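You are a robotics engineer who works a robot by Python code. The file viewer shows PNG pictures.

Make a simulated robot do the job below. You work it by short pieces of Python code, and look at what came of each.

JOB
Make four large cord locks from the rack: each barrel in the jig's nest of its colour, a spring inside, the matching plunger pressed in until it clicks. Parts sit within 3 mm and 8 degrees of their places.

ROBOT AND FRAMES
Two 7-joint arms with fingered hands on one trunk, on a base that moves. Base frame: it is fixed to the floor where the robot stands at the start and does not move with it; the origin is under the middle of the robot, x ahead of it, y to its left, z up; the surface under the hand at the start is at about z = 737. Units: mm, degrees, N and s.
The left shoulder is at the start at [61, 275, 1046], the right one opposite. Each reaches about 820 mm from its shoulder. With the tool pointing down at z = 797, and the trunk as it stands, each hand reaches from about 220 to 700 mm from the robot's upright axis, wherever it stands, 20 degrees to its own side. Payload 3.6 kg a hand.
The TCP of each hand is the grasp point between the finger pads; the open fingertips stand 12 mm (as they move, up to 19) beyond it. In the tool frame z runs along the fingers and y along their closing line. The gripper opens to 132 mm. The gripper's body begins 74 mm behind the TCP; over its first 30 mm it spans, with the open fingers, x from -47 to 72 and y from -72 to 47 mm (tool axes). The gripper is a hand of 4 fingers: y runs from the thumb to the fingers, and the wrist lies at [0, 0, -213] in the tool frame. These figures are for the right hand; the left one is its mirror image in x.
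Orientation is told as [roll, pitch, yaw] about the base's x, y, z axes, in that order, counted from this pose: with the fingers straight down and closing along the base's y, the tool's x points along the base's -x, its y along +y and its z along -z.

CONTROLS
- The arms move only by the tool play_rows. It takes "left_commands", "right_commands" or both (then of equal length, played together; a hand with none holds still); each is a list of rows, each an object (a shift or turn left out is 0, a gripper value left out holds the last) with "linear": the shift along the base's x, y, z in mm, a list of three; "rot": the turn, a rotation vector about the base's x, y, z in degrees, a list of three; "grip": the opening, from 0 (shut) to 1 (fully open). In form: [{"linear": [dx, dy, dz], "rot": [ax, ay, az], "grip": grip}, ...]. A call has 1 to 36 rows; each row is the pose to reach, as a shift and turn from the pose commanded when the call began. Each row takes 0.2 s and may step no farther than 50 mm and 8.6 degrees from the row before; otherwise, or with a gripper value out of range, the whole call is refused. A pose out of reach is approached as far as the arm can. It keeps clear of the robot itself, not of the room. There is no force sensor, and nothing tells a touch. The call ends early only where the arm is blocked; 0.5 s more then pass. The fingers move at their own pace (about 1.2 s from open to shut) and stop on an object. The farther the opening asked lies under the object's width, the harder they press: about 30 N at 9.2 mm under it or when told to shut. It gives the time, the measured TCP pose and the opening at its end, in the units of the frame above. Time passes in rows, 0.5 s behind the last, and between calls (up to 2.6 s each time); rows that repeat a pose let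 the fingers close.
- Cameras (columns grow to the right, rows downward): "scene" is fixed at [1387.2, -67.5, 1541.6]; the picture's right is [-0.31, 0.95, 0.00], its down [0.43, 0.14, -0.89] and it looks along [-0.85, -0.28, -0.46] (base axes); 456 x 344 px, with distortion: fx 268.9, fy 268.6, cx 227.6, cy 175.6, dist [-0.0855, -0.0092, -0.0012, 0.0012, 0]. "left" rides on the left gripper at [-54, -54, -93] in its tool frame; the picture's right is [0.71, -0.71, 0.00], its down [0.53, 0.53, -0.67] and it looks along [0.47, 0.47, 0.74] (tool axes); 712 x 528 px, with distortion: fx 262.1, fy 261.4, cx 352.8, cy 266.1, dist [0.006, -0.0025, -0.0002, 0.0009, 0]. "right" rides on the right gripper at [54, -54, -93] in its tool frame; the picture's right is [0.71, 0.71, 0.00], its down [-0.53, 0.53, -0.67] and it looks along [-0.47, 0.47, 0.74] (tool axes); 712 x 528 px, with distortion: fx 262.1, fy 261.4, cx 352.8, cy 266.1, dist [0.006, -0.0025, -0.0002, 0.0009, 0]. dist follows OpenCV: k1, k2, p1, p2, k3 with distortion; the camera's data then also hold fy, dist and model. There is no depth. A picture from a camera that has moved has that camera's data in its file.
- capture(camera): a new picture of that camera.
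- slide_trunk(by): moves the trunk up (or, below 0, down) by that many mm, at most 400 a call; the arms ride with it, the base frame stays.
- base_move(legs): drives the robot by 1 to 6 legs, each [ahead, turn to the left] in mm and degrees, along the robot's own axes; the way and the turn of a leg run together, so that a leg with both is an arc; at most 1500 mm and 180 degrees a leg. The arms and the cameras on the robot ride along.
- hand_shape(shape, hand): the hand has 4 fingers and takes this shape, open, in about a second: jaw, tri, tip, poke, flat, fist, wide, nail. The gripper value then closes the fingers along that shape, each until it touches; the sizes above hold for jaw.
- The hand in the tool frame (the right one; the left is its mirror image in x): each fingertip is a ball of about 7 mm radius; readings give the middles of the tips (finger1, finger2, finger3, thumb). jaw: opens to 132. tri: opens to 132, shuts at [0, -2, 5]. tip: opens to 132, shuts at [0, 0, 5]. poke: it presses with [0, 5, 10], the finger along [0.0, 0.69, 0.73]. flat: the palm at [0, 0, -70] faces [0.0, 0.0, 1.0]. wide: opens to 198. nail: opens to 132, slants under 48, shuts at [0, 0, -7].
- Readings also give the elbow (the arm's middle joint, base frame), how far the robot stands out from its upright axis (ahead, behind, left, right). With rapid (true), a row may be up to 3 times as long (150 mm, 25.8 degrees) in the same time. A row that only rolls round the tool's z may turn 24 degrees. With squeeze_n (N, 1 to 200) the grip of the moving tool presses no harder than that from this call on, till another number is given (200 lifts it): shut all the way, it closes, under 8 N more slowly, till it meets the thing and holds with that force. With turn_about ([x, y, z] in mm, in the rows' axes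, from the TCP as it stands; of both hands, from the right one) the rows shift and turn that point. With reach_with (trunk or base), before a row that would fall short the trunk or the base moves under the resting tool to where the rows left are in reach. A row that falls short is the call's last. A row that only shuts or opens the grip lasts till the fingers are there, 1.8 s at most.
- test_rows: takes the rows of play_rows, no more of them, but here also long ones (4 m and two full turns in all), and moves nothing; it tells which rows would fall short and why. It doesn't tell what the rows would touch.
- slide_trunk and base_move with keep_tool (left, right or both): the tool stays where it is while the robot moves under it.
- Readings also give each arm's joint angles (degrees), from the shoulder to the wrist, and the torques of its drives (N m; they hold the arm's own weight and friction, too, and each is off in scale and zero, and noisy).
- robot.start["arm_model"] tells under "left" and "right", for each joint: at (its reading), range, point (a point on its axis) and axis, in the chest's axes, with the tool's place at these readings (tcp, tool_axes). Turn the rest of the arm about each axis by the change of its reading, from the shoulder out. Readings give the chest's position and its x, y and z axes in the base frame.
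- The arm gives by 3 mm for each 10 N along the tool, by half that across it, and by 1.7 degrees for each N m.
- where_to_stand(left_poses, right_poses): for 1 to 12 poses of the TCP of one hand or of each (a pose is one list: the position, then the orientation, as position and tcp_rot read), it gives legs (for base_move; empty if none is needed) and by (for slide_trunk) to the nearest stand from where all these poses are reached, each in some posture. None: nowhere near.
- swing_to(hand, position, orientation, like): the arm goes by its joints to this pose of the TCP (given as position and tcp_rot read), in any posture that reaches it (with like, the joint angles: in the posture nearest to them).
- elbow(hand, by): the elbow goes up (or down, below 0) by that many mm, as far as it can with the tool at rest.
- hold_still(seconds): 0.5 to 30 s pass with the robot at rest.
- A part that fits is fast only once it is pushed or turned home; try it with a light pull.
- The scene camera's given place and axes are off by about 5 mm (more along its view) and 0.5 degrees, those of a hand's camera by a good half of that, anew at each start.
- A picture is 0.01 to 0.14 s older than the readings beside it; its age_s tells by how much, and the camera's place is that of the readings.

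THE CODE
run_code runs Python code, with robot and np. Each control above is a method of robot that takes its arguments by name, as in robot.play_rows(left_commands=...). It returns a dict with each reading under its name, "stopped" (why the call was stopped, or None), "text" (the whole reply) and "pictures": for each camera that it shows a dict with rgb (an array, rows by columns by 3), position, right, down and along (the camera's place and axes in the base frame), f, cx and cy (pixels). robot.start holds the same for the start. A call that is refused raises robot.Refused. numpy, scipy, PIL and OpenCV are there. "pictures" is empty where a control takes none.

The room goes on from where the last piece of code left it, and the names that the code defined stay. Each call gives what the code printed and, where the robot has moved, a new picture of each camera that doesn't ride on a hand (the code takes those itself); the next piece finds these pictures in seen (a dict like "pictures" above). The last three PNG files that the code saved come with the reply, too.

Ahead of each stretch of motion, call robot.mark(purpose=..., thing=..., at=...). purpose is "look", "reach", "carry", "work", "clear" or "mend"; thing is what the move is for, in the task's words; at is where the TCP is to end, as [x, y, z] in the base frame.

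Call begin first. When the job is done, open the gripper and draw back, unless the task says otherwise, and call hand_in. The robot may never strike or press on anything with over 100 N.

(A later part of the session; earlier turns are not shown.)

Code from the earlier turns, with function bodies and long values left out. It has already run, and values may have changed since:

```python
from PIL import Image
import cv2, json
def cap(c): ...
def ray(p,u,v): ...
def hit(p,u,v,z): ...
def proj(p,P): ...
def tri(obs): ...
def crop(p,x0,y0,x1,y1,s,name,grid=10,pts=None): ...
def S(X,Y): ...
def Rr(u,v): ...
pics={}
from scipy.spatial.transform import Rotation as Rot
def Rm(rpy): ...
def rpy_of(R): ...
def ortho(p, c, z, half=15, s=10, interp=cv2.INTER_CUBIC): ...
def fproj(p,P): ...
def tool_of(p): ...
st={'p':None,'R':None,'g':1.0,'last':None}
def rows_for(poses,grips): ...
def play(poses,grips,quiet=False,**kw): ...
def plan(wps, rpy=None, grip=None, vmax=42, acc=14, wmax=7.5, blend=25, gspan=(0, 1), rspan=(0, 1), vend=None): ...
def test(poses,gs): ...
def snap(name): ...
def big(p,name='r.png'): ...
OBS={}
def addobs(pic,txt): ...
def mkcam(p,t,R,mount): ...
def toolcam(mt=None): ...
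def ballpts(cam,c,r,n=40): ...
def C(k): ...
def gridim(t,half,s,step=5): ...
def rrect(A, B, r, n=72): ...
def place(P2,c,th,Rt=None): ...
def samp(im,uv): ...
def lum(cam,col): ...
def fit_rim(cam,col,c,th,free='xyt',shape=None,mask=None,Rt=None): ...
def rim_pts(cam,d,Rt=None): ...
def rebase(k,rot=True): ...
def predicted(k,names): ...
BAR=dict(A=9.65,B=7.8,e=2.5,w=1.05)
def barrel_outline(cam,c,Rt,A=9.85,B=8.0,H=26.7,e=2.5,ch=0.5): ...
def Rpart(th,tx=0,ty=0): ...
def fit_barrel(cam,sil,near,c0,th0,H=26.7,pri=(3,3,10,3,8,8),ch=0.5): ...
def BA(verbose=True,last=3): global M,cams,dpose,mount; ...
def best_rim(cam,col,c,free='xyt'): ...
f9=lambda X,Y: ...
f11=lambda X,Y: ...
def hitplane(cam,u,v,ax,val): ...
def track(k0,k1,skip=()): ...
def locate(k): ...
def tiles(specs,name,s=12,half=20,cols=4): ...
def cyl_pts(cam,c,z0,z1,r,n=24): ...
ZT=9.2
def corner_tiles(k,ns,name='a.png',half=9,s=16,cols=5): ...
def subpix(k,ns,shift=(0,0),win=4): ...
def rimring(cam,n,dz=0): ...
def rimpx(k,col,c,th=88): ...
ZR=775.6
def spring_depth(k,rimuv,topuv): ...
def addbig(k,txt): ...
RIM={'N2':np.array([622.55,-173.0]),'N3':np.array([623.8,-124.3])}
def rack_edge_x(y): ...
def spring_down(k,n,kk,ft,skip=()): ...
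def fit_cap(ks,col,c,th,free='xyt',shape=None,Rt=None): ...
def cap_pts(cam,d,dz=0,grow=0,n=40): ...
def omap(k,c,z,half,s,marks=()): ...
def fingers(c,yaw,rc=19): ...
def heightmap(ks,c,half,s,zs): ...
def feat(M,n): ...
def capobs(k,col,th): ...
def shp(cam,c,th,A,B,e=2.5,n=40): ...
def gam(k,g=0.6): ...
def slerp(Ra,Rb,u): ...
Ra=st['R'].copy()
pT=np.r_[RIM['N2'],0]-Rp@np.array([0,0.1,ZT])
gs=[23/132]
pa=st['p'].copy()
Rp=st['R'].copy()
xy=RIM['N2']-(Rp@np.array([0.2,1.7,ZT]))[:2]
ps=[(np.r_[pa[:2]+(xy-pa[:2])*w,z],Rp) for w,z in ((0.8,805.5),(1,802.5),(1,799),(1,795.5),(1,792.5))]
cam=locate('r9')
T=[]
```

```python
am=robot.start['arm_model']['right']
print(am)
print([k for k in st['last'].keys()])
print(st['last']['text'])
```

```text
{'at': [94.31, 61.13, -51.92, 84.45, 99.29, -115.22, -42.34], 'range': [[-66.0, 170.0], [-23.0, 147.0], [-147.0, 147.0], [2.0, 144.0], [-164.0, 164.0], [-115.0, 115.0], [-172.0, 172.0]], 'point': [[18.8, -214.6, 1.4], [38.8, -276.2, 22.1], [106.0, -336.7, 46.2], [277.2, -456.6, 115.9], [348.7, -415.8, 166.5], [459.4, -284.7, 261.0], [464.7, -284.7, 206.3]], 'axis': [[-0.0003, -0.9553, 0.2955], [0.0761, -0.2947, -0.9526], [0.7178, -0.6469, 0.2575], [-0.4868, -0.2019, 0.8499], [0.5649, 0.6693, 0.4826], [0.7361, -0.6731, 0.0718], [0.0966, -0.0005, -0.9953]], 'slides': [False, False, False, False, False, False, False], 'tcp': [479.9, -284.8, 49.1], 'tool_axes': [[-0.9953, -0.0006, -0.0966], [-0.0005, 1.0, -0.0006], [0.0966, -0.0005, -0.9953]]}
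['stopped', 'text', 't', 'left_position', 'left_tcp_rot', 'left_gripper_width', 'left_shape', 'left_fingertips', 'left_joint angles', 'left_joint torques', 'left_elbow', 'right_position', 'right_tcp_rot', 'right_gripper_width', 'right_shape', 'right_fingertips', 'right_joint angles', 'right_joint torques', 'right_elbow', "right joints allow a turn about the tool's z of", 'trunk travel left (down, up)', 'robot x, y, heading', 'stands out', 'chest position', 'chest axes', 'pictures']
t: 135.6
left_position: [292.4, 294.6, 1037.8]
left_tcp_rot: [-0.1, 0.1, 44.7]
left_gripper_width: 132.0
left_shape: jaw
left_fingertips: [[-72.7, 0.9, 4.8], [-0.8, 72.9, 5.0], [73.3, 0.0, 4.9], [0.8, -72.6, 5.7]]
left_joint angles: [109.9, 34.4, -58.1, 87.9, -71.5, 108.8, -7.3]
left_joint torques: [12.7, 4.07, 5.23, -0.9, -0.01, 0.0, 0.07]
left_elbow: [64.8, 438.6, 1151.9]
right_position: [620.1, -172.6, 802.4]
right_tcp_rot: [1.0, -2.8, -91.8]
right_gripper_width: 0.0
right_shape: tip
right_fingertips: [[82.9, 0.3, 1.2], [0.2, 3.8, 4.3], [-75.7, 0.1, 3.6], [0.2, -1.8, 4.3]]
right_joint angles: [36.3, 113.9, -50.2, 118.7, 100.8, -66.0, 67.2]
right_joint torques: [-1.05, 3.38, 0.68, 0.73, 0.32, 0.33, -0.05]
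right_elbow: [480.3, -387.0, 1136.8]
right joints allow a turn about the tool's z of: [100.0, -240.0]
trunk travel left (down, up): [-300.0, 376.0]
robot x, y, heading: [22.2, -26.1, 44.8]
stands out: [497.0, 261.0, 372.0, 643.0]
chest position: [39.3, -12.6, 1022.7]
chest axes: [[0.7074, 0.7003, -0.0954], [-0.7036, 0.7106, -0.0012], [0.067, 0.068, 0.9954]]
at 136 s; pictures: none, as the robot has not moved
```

```python
def jac(q,chest_axes):
    P=np.array(am['point'],float); A=np.array(am['axis'],float); tcp=np.array(am['tcp'],float)
    for i in range(7):
        Q=Rot.from_rotvec(A[i]*(q[i]-am['at'][i]),degrees=True).as_matrix()
        P[i+1:]=(P[i+1:]-P[i])@Q.T+P[i]; A[i+1:]=A[i+1:]@Q.T; tcp=Q@(tcp-P[i])+P[i]
    Cw=np.array(chest_axes).T
    return np.array([Cw@np.cross(A[i],(tcp-P[i])/1000) for i in range(7)]),Cw@tcp
def force(r1,tq0):
    J,tcp=jac(r1['right_joint angles'],r1['chest axes'])
    d=np.array(r1['right_joint torques'])-np.array(tq0)
    F=np.linalg.lstsq(J,d,rcond=None)[0]
    return F.round(1),(d-J@F).round(2),round(float(J[:,2]@d/(J[:,2]@J[:,2])),1)
tq0=[3.59,9.33,5.06,-1.01,0.04,-0.1,-0.02]
print(force(st['last'],tq0), jac(st['last']['right_joint angles'],st['last']['chest axes']))
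corner_tiles('r9',['N2mm','N2mp','N2pp','N3mm','N3mp','N3pp','Jmm','Jmp'],'b.png',cols=4)
```

```text
(array([ -0. ,   2.5, -20.4]), array([-0.04, -0.1 ,  0.12, -0.04, -0.06, -0.22, -0.03]), -19.7) (array([[ 0.15,  0.27,  0.26],
       [ 0.17, -0.28,  0.25],
       [ 0.14,  0.28,  0.25],
       [-0.35,  0.12, -0.07],
       [-0.18,  0.08, -0.01],
       [ 0.09,  0.19, -0.01],
       [ 0.  ,  0.  ,  0.  ]]), array([ 578.98, -159.54, -217.95]))
{'N2mm': [323.9, 204.0], 'N2mp': [353.0, 177.1], 'N2pp': [377.7, 201.0], 'N3mm': [389.9, 143.1], 'N3mp': [432.3, 103.9], 'N3pp': [455.6, 138.4], 'Jmm': [191.9, 271.2], 'Jmp': [425.4, -4.8]}
at 136 s; pictures: b.png
```

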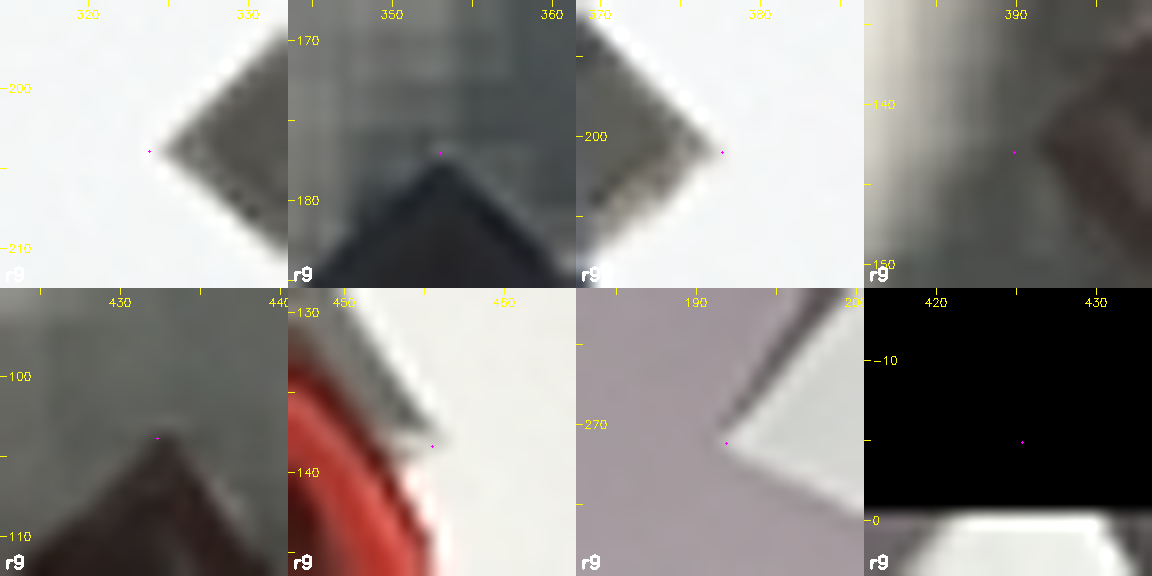

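```python
OBS['r9']=[]
addobs('r9','N2mm 324.5 204.0; N2mp 353.3 176.9; N2pp 377.2 200.9; N3mm 391.2 142.4; N3mp 432.9 103.0; N3pp 456.3 138.0; Jmm 191.4 271.2')
cam=locate('r9')
T=[]
for z in (785,786.7):
    pts=np.vstack([rim_pts(cam,dict(x=RIM['N2'][0],y=RIM['N2'][1],z=ZR,t=88,**BAR)),shp(cam,np.r_[RIM['N2'],z],88,8.6,6.8)])
    T.append(('r9g',352,215,pts))
tiles(T,'a.png',s=14,half=24,cols=2)
tiles([('r8g',350,205,None),('r9g',351,213,None)],'b.png',s=12,half=30,cols=2)
```

```text
r9 dpose [ 1.58 -0.75  0.68  0.   -0.01  0.07] rms 0.37 tool [ 621.18 -171.46  801.32] [  1.    -2.74 -91.67]
at 136 s; pictures: a.png, b.png
```

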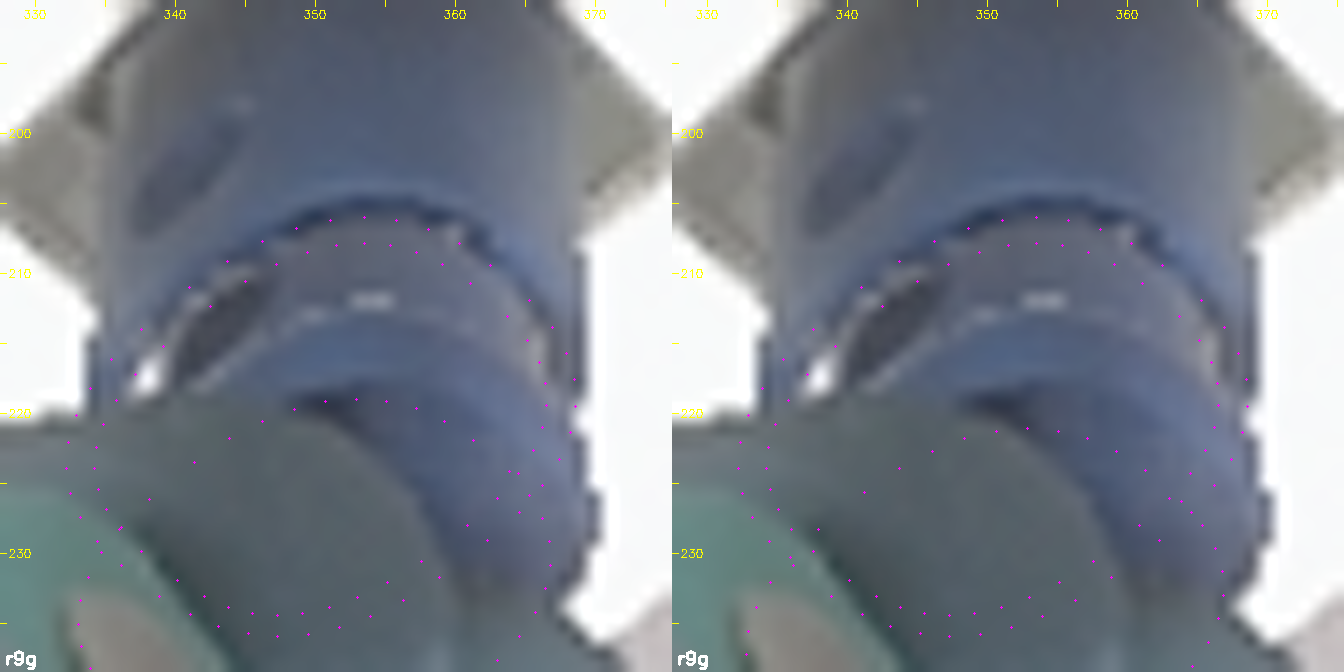

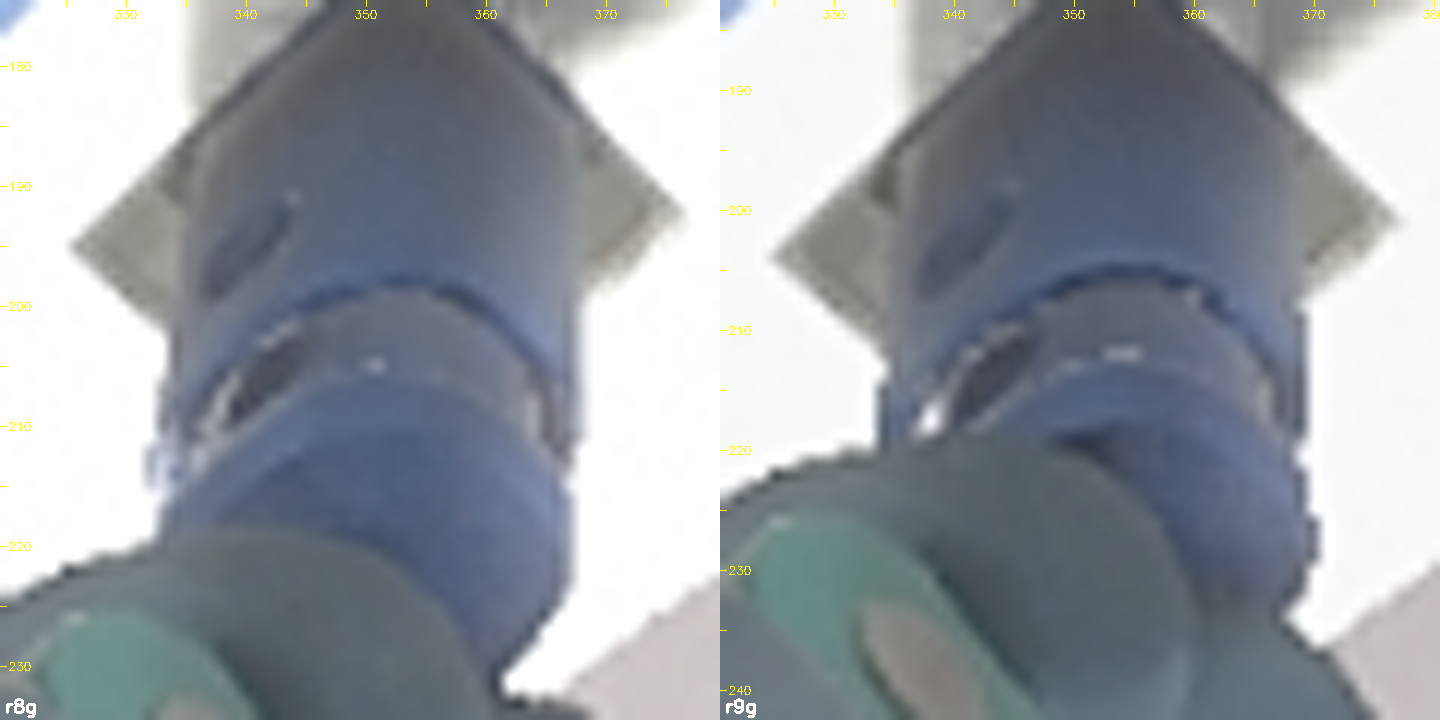

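```python
pa=st['p'].copy()
ps=[(pa+np.array([0,-1.2,-2.0]),Rp),(pa+np.array([0,-1.9,-4.0]),Rp),(pa+np.array([0,-2.1,-5.0]),Rp)]
r=play(ps,[st['g']]*len(ps)); print(force(r,tq0))
snap('r10'); track('r9','r10'); cam=locate('r10')
pics['r10g']=gam('r10')
T=[]
for z in (784.6,786.7):
    pts=np.vstack([rim_pts(cam,dict(x=RIM['N2'][0],y=RIM['N2'][1],z=ZR,t=88,**BAR)),shp(cam,np.r_[RIM['N2'],z],88,8.6,6.8)])
    T.append(('r10g',352,215,pts))
tiles(T,'a.png',s=14,half=24,cols=2)
tiles([('r9g',351,213,None),('r10g',351,213,None)],'b.png',s=12,half=30,cols=2)
```

```text
t 139.9 n 3 stopped None | cmd [ 620.76 -174.57  787.5 ] [  0.   -3.  -91.5] | read [620.0, -172.4, 802.1] [1.2, -2.5, -91.6] w 0.0
   tips [[82.9, 0.3, 1.2], [0.2, 3.8, 4.3], [-75.7, 0.1, 3.6], [0.2, -1.8, 4.3]] q [36.0, 114.3, -50.4, 118.8, 100.9, -65.1, 66.8] tq [-4.03, 3.33, -2.3, 0.78, 0.14, -0.11, -0.03]
    ["right joints allow a turn about the tool's z of: [100.0, -240.0]"]
(array([ -0.1,  -2.2, -26.6]), array([-0.13,  0.12,  0.03,  0.05,  0.07,  0.25, -0.01]), -27.3)
r10 tool from cam [ 620.56 -172.81  801.12] [  1.18  -2.45 -91.6 ]
[('N2mm', 325.2, 203.6), ('N2mp', 354.4, 176.3), ('N2pp', 378.2, 200.3), ('N3mm', 391.3, 141.1), ('N3mp', 434.4, 101.7), ('N3pp', 458.1, 137.1), ('Jmm', 190.9, 271.7)]
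r10 dpose [ 0.53  0.43 -0.14  0.01  0.    0.01] rms 0.33 tool [ 621.09 -172.38  800.97] [  1.18  -2.44 -91.6 ]
at 140 s; pictures: scene, a.png, b.png
```

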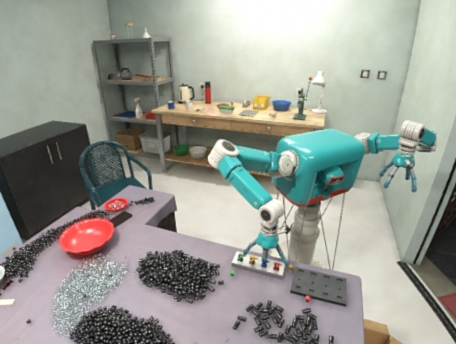

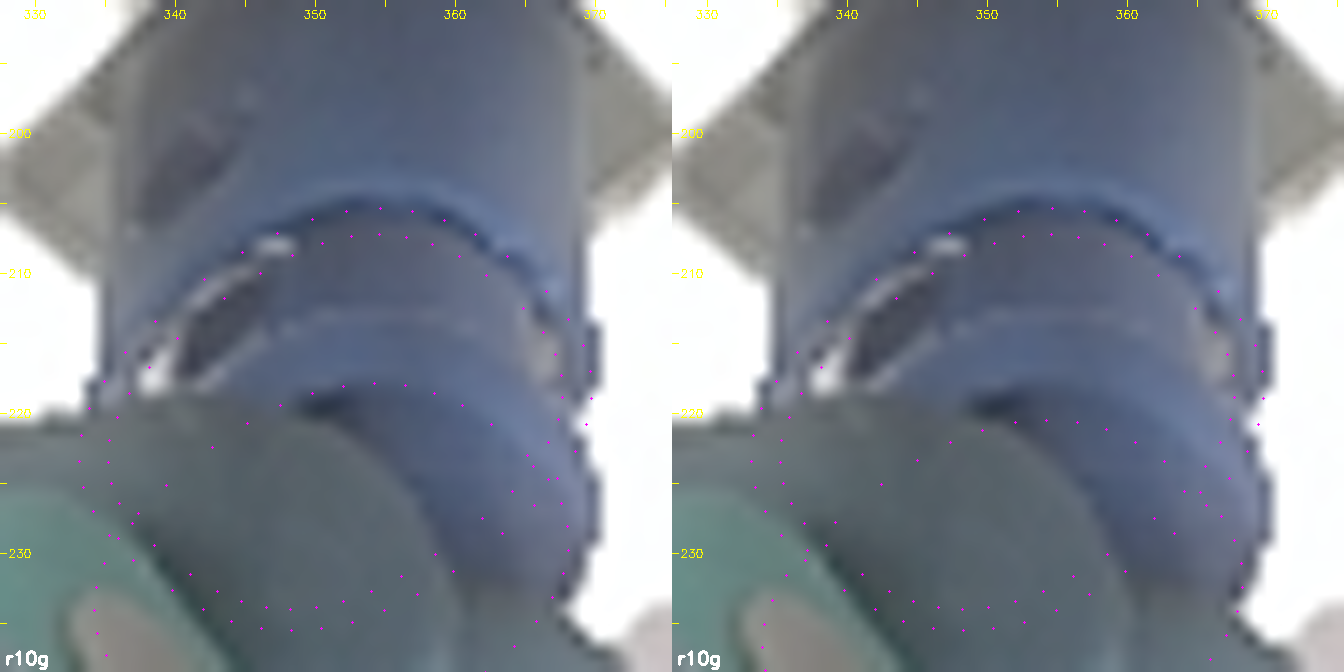

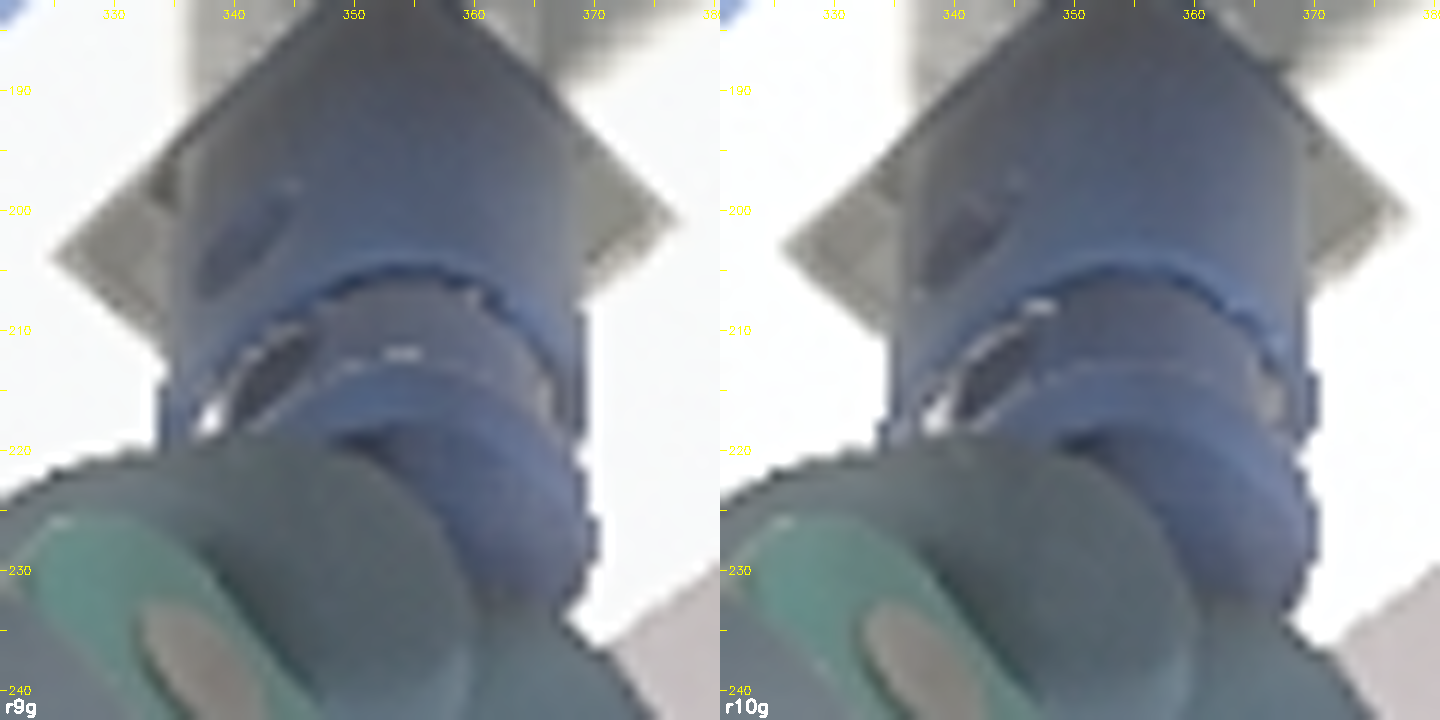

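```python
pa=st['p'].copy()
ps=[(pa+np.array([0,-0.7,-2.0]),Rp),(pa+np.array([0,-1.3,-4.0]),Rp),(pa+np.array([0,-1.5,-5.0]),Rp)]
r=play(ps,[st['g']]*len(ps)); print(force(r,tq0), r['chest position'],r['chest axes'])
snap('r11'); track('r10','r11'); cam=locate('r11')
pics['r11g']=gam('r11')
T=[]
for z in (784.6,786.7):
    pts=np.vstack([rim_pts(cam,dict(x=RIM['N2'][0],y=RIM['N2'][1],z=ZR,t=88,**BAR)),shp(cam,np.r_[RIM['N2'],z],88,8.6,6.8)])
    T.append(('r11g',352,215,pts))
tiles(T,'a.png',s=14,half=24,cols=2)
tiles([('r10g',351,213,None),('r11g',351,213,None)],'b.png',s=12,half=30,cols=2)
```

```text
t 144.0 n 3 stopped None | cmd [ 620.76 -176.07  782.5 ] [  0.   -3.  -91.5] | read [620.4, -172.4, 801.8] [1.4, -2.3, -91.6] w 0.0
   tips [[82.9, 0.3, 1.2], [0.2, 3.8, 4.3], [-75.7, 0.1, 3.6], [0.2, -1.8, 4.3]] q [35.9, 114.3, -50.4, 118.7, 100.8, -64.7, 66.7] tq [-6.59, 0.44, -4.6, 1.5, -0.09, 0.13, 0.03]
    ["right joints allow a turn about the tool's z of: [100.0, -240.0]"]
(array([  0.8,  -1.3, -37.4]), array([-0.21,  0.11,  0.15,  0.16, -0.16,  0.21,  0.05]), -37.2) [38.7, -12.0, 1022.9] [[0.7076, 0.7003, -0.0946], [-0.7036, 0.7106, -0.0026], [0.0654, 0.0684, 0.9955]]
r11 tool from cam [ 621.92 -172.14  800.85] [  1.47  -2.39 -91.51]
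[('N2mm', 324.3, 203.4), ('N2mp', 353.6, 176.0), ('N2pp', 377.5, 200.1), ('N3mm', 390.1, 140.3), ('N3mp', 433.5, 101.2), ('N3pp', 457.4, 136.6), ('Jmm', 189.9, 271.8)]
r11 dpose [-0.5  -0.13 -0.   -0.    0.02 -0.05] rms 0.42 tool [ 621.42 -172.27  800.84] [  1.45  -2.39 -91.56]
at 145 s; pictures: scene, a.png, b.png
```

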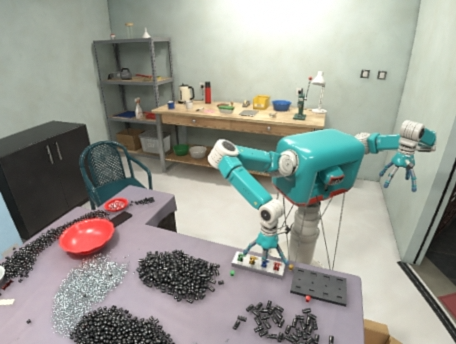

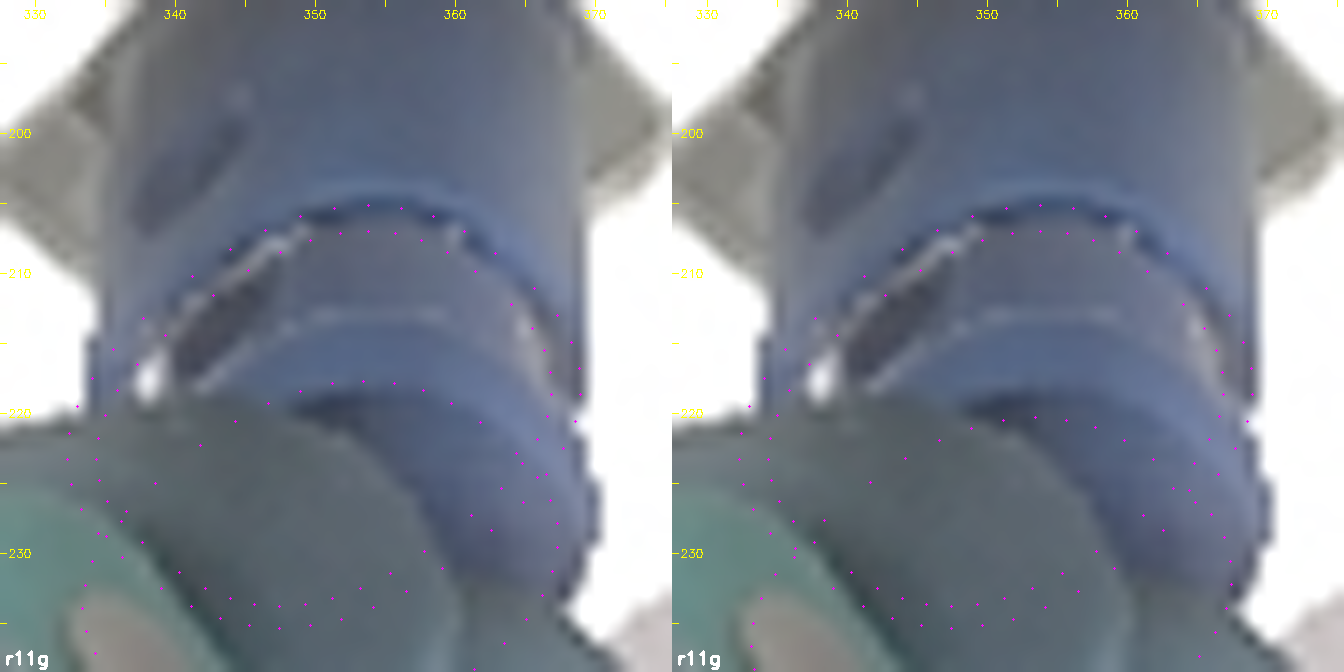

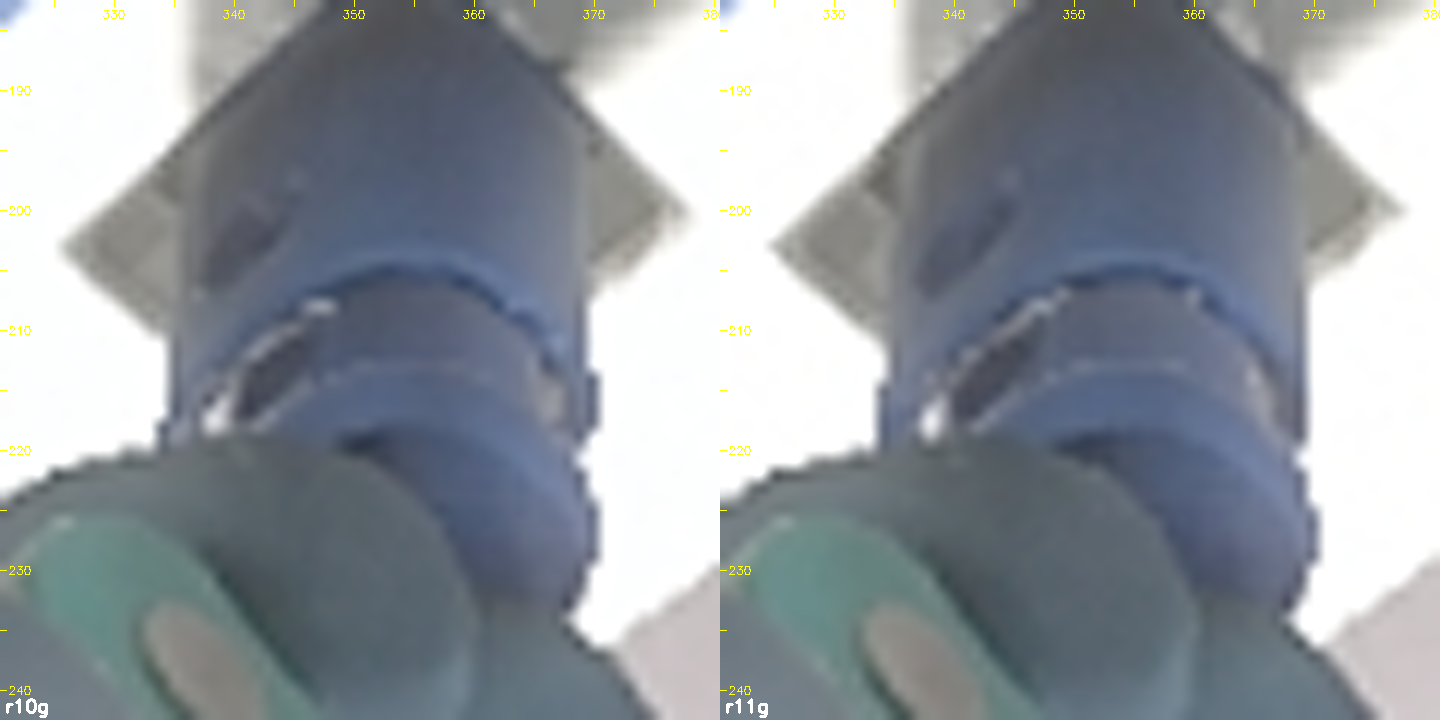

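```python
tiles([('r5',628,305,None),('r5',672,255,None),('r6',615,255,None),('r6',638,322,None),('r8',598,248,None),('r8',625,308,None)],'a.png',s=6,half=42,cols=3)
# contact sheet of earlier pictures
ks=[k for k in pics if k not in('start',) and not k.endswith('g') and pics[k]['rgb'].shape[0]==528]
th=[cv2.putText(cv2.resize(pics[k]['rgb'],(237,176),interpolation=cv2.INTER_AREA),k,(4,18),0,.6,(255,255,0),2) for k in ks]
while len(th)%8: th.append(np.zeros_like(th[0]))
Image.fromarray(np.vstack([np.hstack(th[i:i+8]) for i in range(0,len(th),8)])).save('b.png')
```

```text
at 145 s; pictures: a.png, b.png
```

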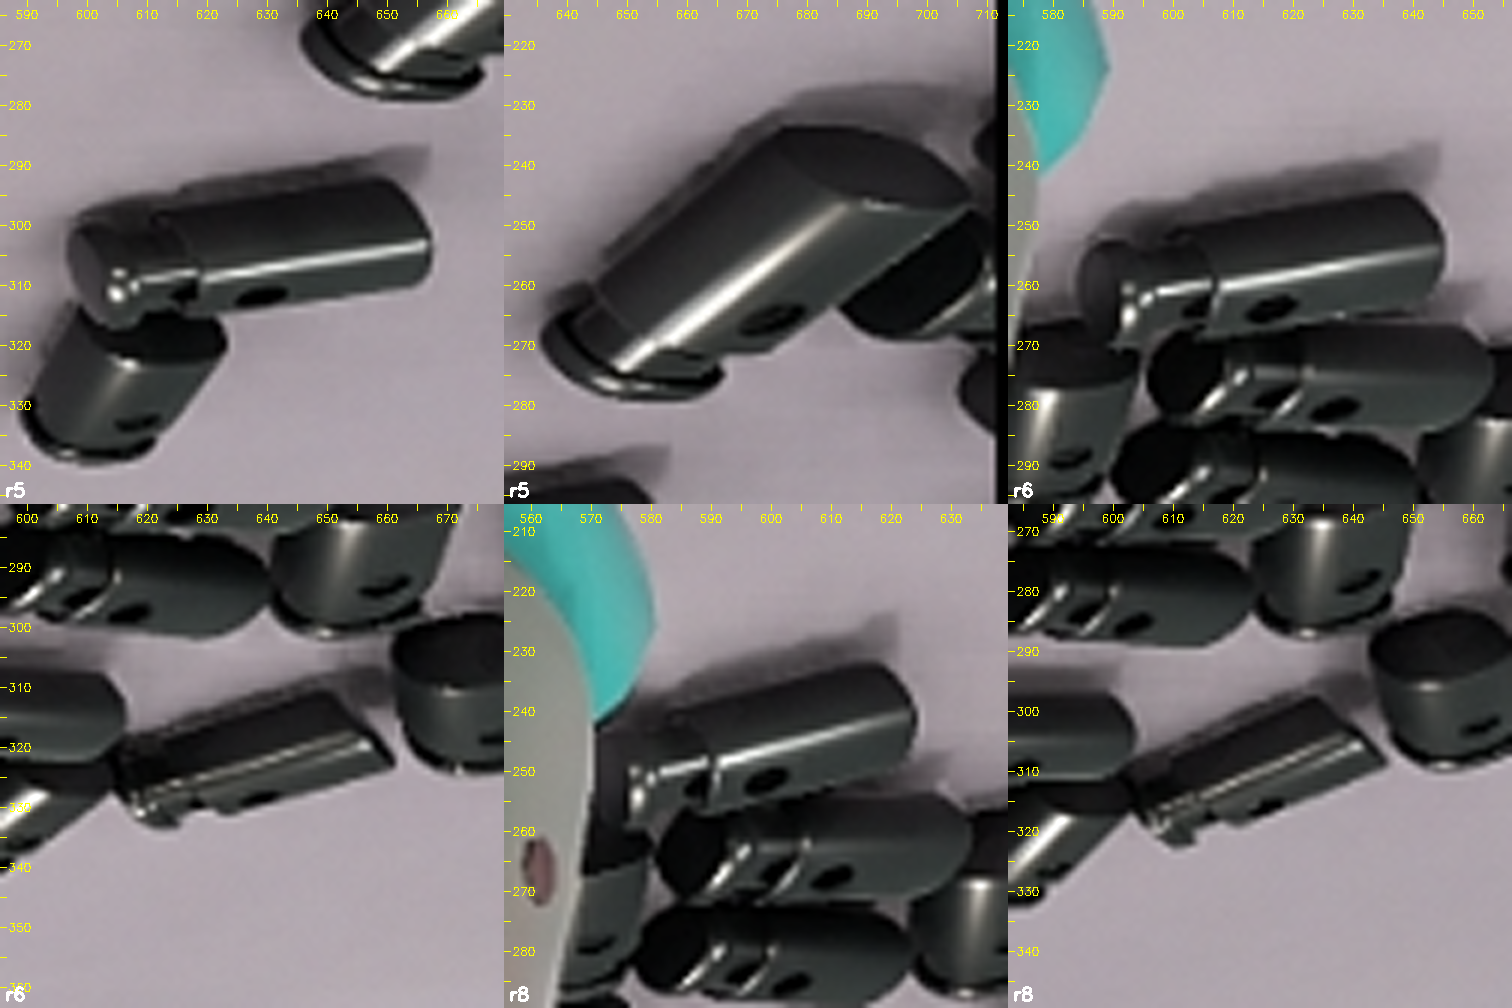

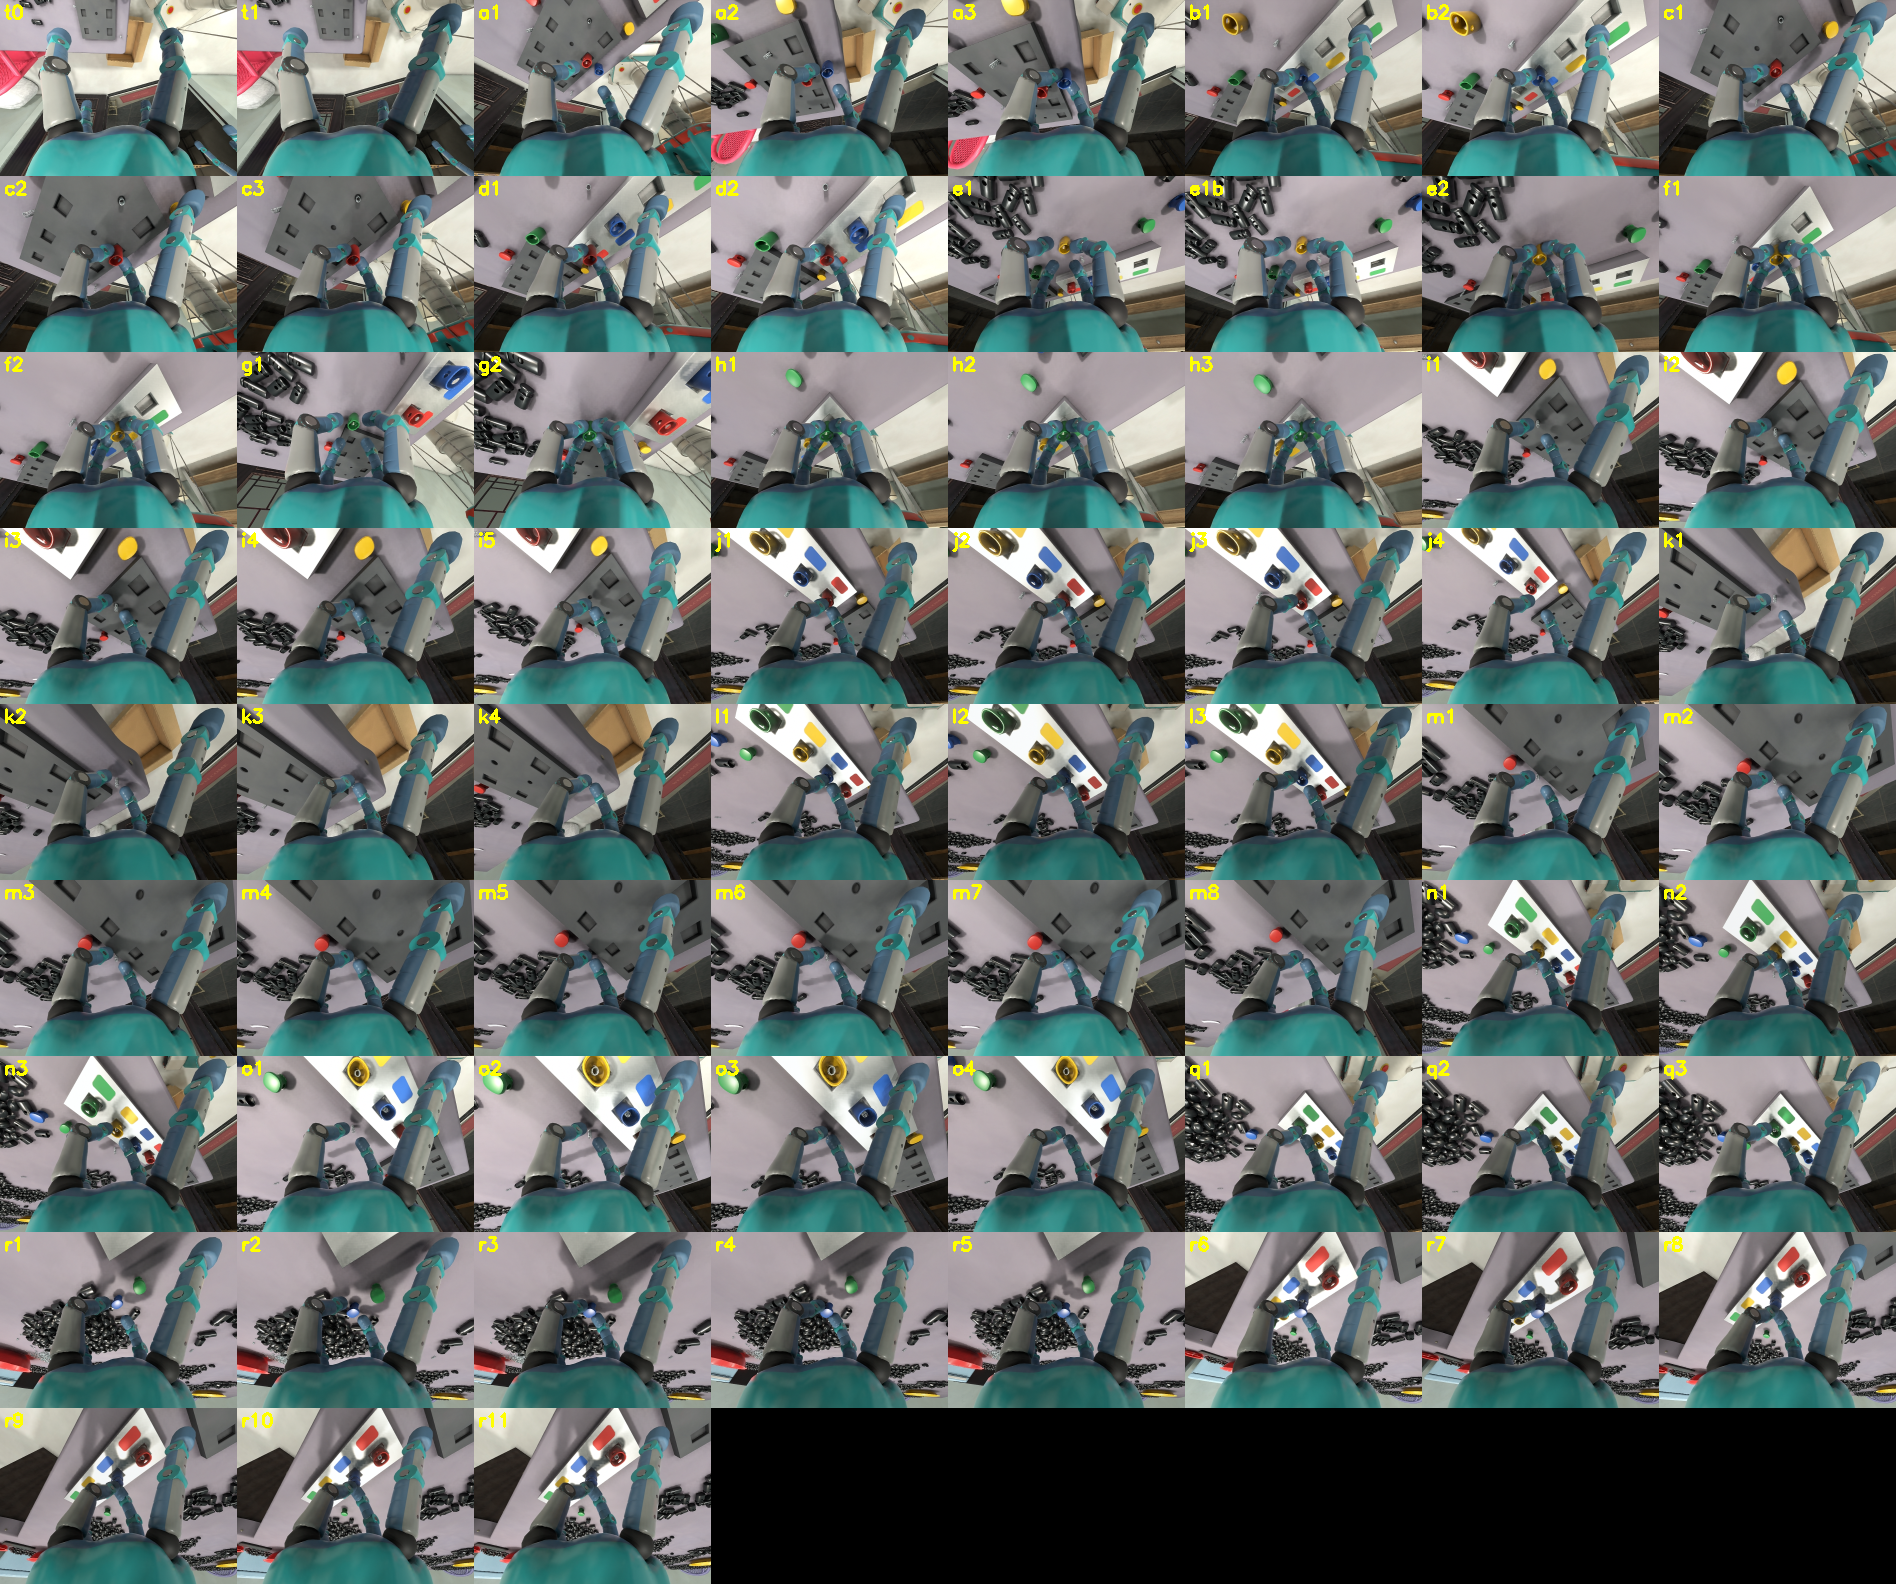

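```python
def orthoim(k,c,z,half,s,g=0.55):
    cam=C(k); n=int(2*half*s); a=(np.arange(n)+.5)/s-half
    X,Y=np.meshgrid(c[0]+a,c[1]-a)
    uv=fproj(cam,np.c_[X.ravel(),Y.ravel(),np.full(n*n,z)]).astype(np.float32).reshape(n,n,2)
    im=cv2.remap((255*(pics[k]['rgb']/255.)**g).astype(np.uint8),uv[...,0],uv[...,1],cv2.INTER_CUBIC)
    for v in np.arange(np.ceil((c[0]-half)/10)*10,c[0]+half,10):
        Xp=int((v-c[0]+half)*s); cv2.line(im,(Xp,0),(Xp,8),(255,255,0)); cv2.putText(im,str(int(v)),(Xp-12,20),0,.4,(255,255,0))
    for v in np.arange(np.ceil((c[1]-half)/10)*10,c[1]+half,10):
        Yp=int((c[1]+half-v)*s); cv2.line(im,(0,Yp),(8,Yp),(255,255,0)); cv2.putText(im,str(int(v)),(10,Yp+4),0,.4,(255,255,0))
    return im
for k in ('e1','e2','g1','g2'): print(k,C(k)['position'],hit(C(k),110,70,750))
Image.fromarray(orthoim('e2',hit(C('e2'),120,90,751),751,50,12)).save('a.png')
Image.fromarray(orthoim('g2',hit(C('g2'),110,90,751),751,50,12)).save('b.png')
```

```text
e1 [ 784.33 -201.05  878.56] [ 820.59 -112.74  750.  ]
e2 [ 784.63 -199.89  853.16] [ 812.7  -129.21  750.  ]
g1 [ 722.4  -147.94  879.53] [ 805.75 -100.6   750.  ]
g2 [ 719.69 -145.98  853.05] [ 786.68 -108.55  750.  ]
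at 145 s; pictures: a.png, b.png
```

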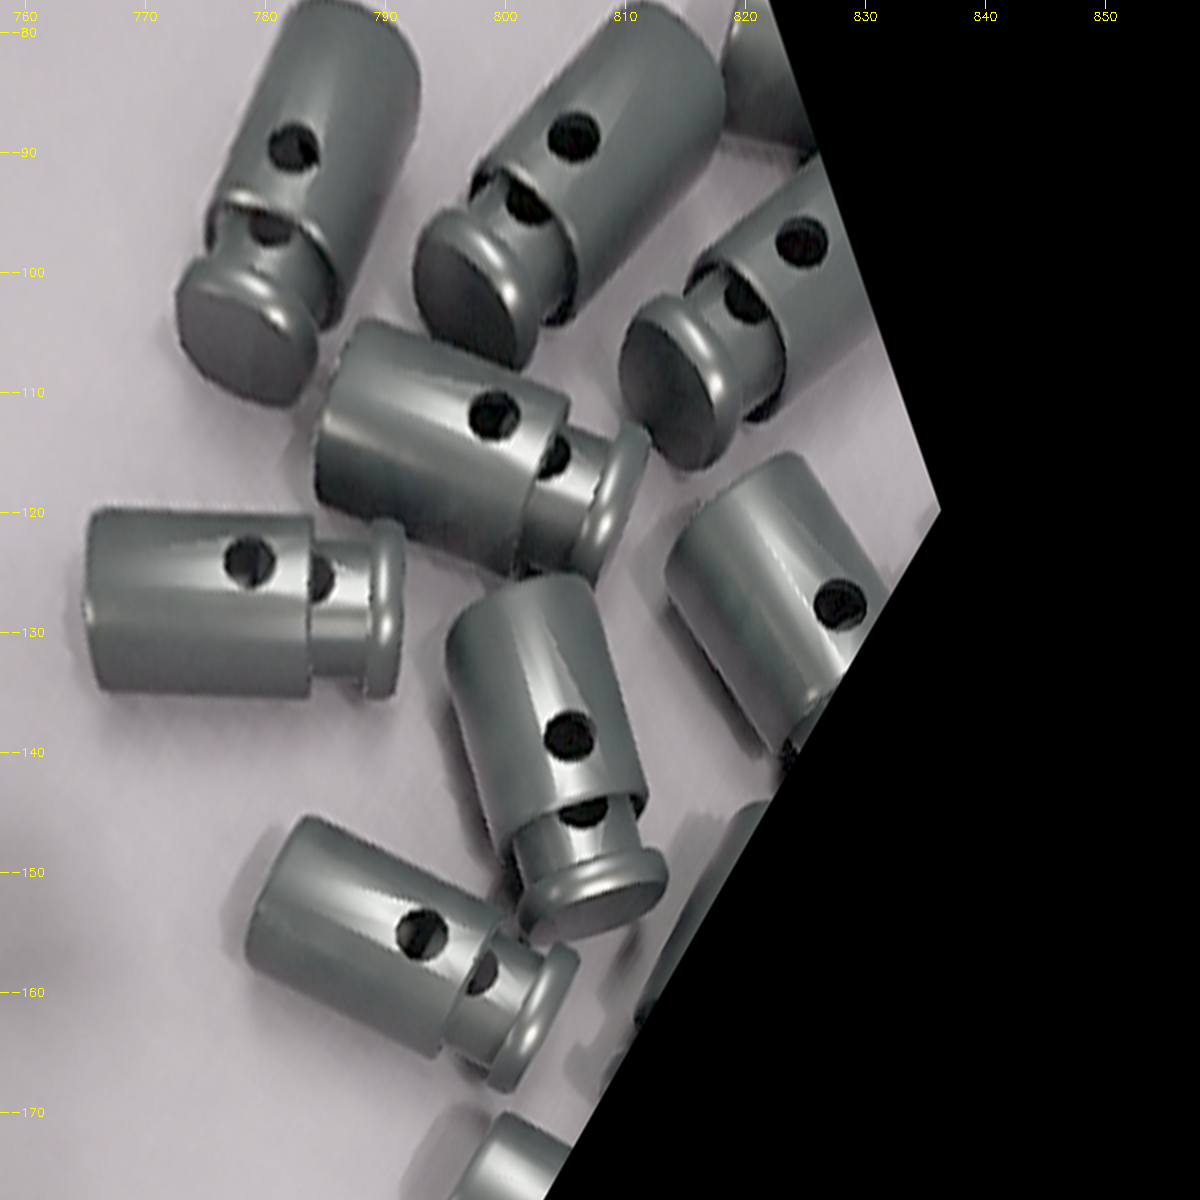

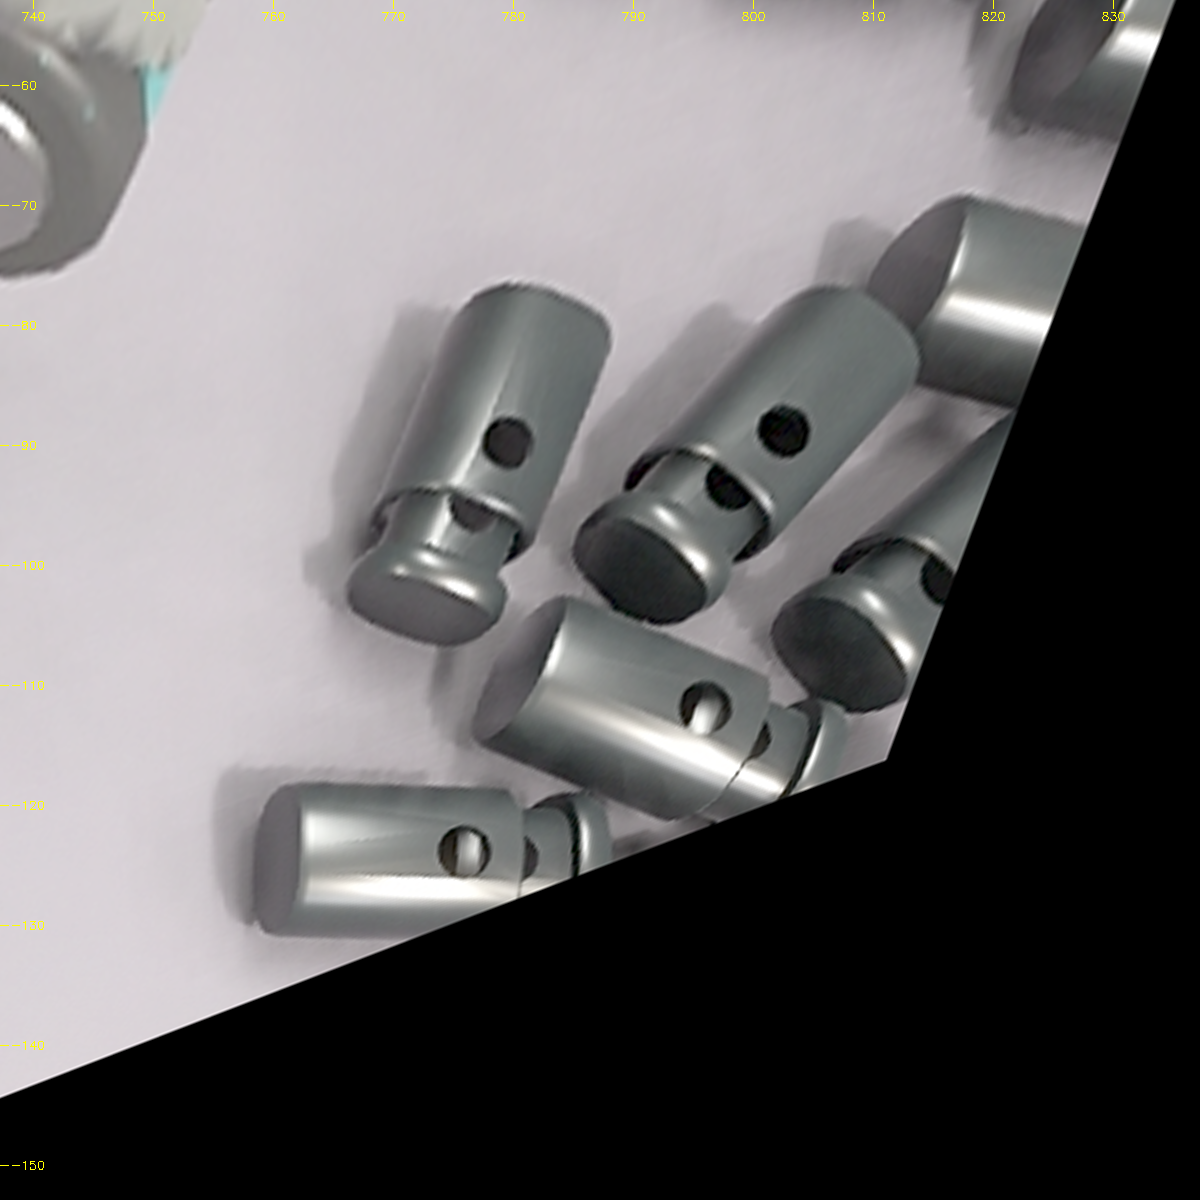

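```python
def sideim(k,c,th,off,s=24,hw=13,z0=752,z1=792,g=0.55):
    # plane parallel to the long axis (heading th), 'off' mm from the axis along its normal
    cam=C(k); e=np.array([np.cos(np.radians(th)),np.sin(np.radians(th)),0]); nrm=np.array([-e[1],e[0],0])
    a=(np.arange(int(2*hw*s))+.5)/s-hw; z=z1-(np.arange(int((z1-z0)*s))+.5)/s
    A,Z=np.meshgrid(a,z); P=np.r_[c[:2],0]+off*nrm+A.ravel()[:,None]*e+Z.ravel()[:,None]*np.array([0,0,1.])
    uv=fproj(cam,P).astype(np.float32).reshape(len(z),len(a),2)
    im=cv2.remap((255*(pics[k]['rgb']/255.)**g).astype(np.uint8),uv[...,0],uv[...,1],cv2.INTER_CUBIC)
    for v in range(int(z0),int(z1),2):
        Y=int((z1-v)*s); cv2.line(im,(0,Y),(10,Y),(255,255,0)); cv2.putText(im,str(v),(12,Y+4),0,.4,(255,255,0))
    cv2.putText(im,k+' '+str(off),(60,20),0,.6,(255,255,255),2)
    return im
Image.fromarray(np.hstack([sideim('r8',RIM['N2'],88,7.9),sideim('r8',RIM['N2'],88,5.6),sideim('r6',RIM['N3'],88,7.9)])).save('a.png')
Image.fromarray(np.hstack([sideim('r8',np.array([687,-280.5]),-1,5.6,z0=730,z1=760),sideim('r6',np.array([687,-280.5]),-1,5.6,z0=730,z1=760)])).save('b.png')
for k in ('e1','g1','b1','d1'):
    print(k,C(k)['position'])
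```

```text
e1 [ 784.33 -201.05  878.56]
g1 [ 722.4  -147.94  879.53]
b1 [ 672.36 -228.9   884.34]
d1 [ 672.92 -180.27  882.42]
at 145 s; pictures: a.png, b.png
```

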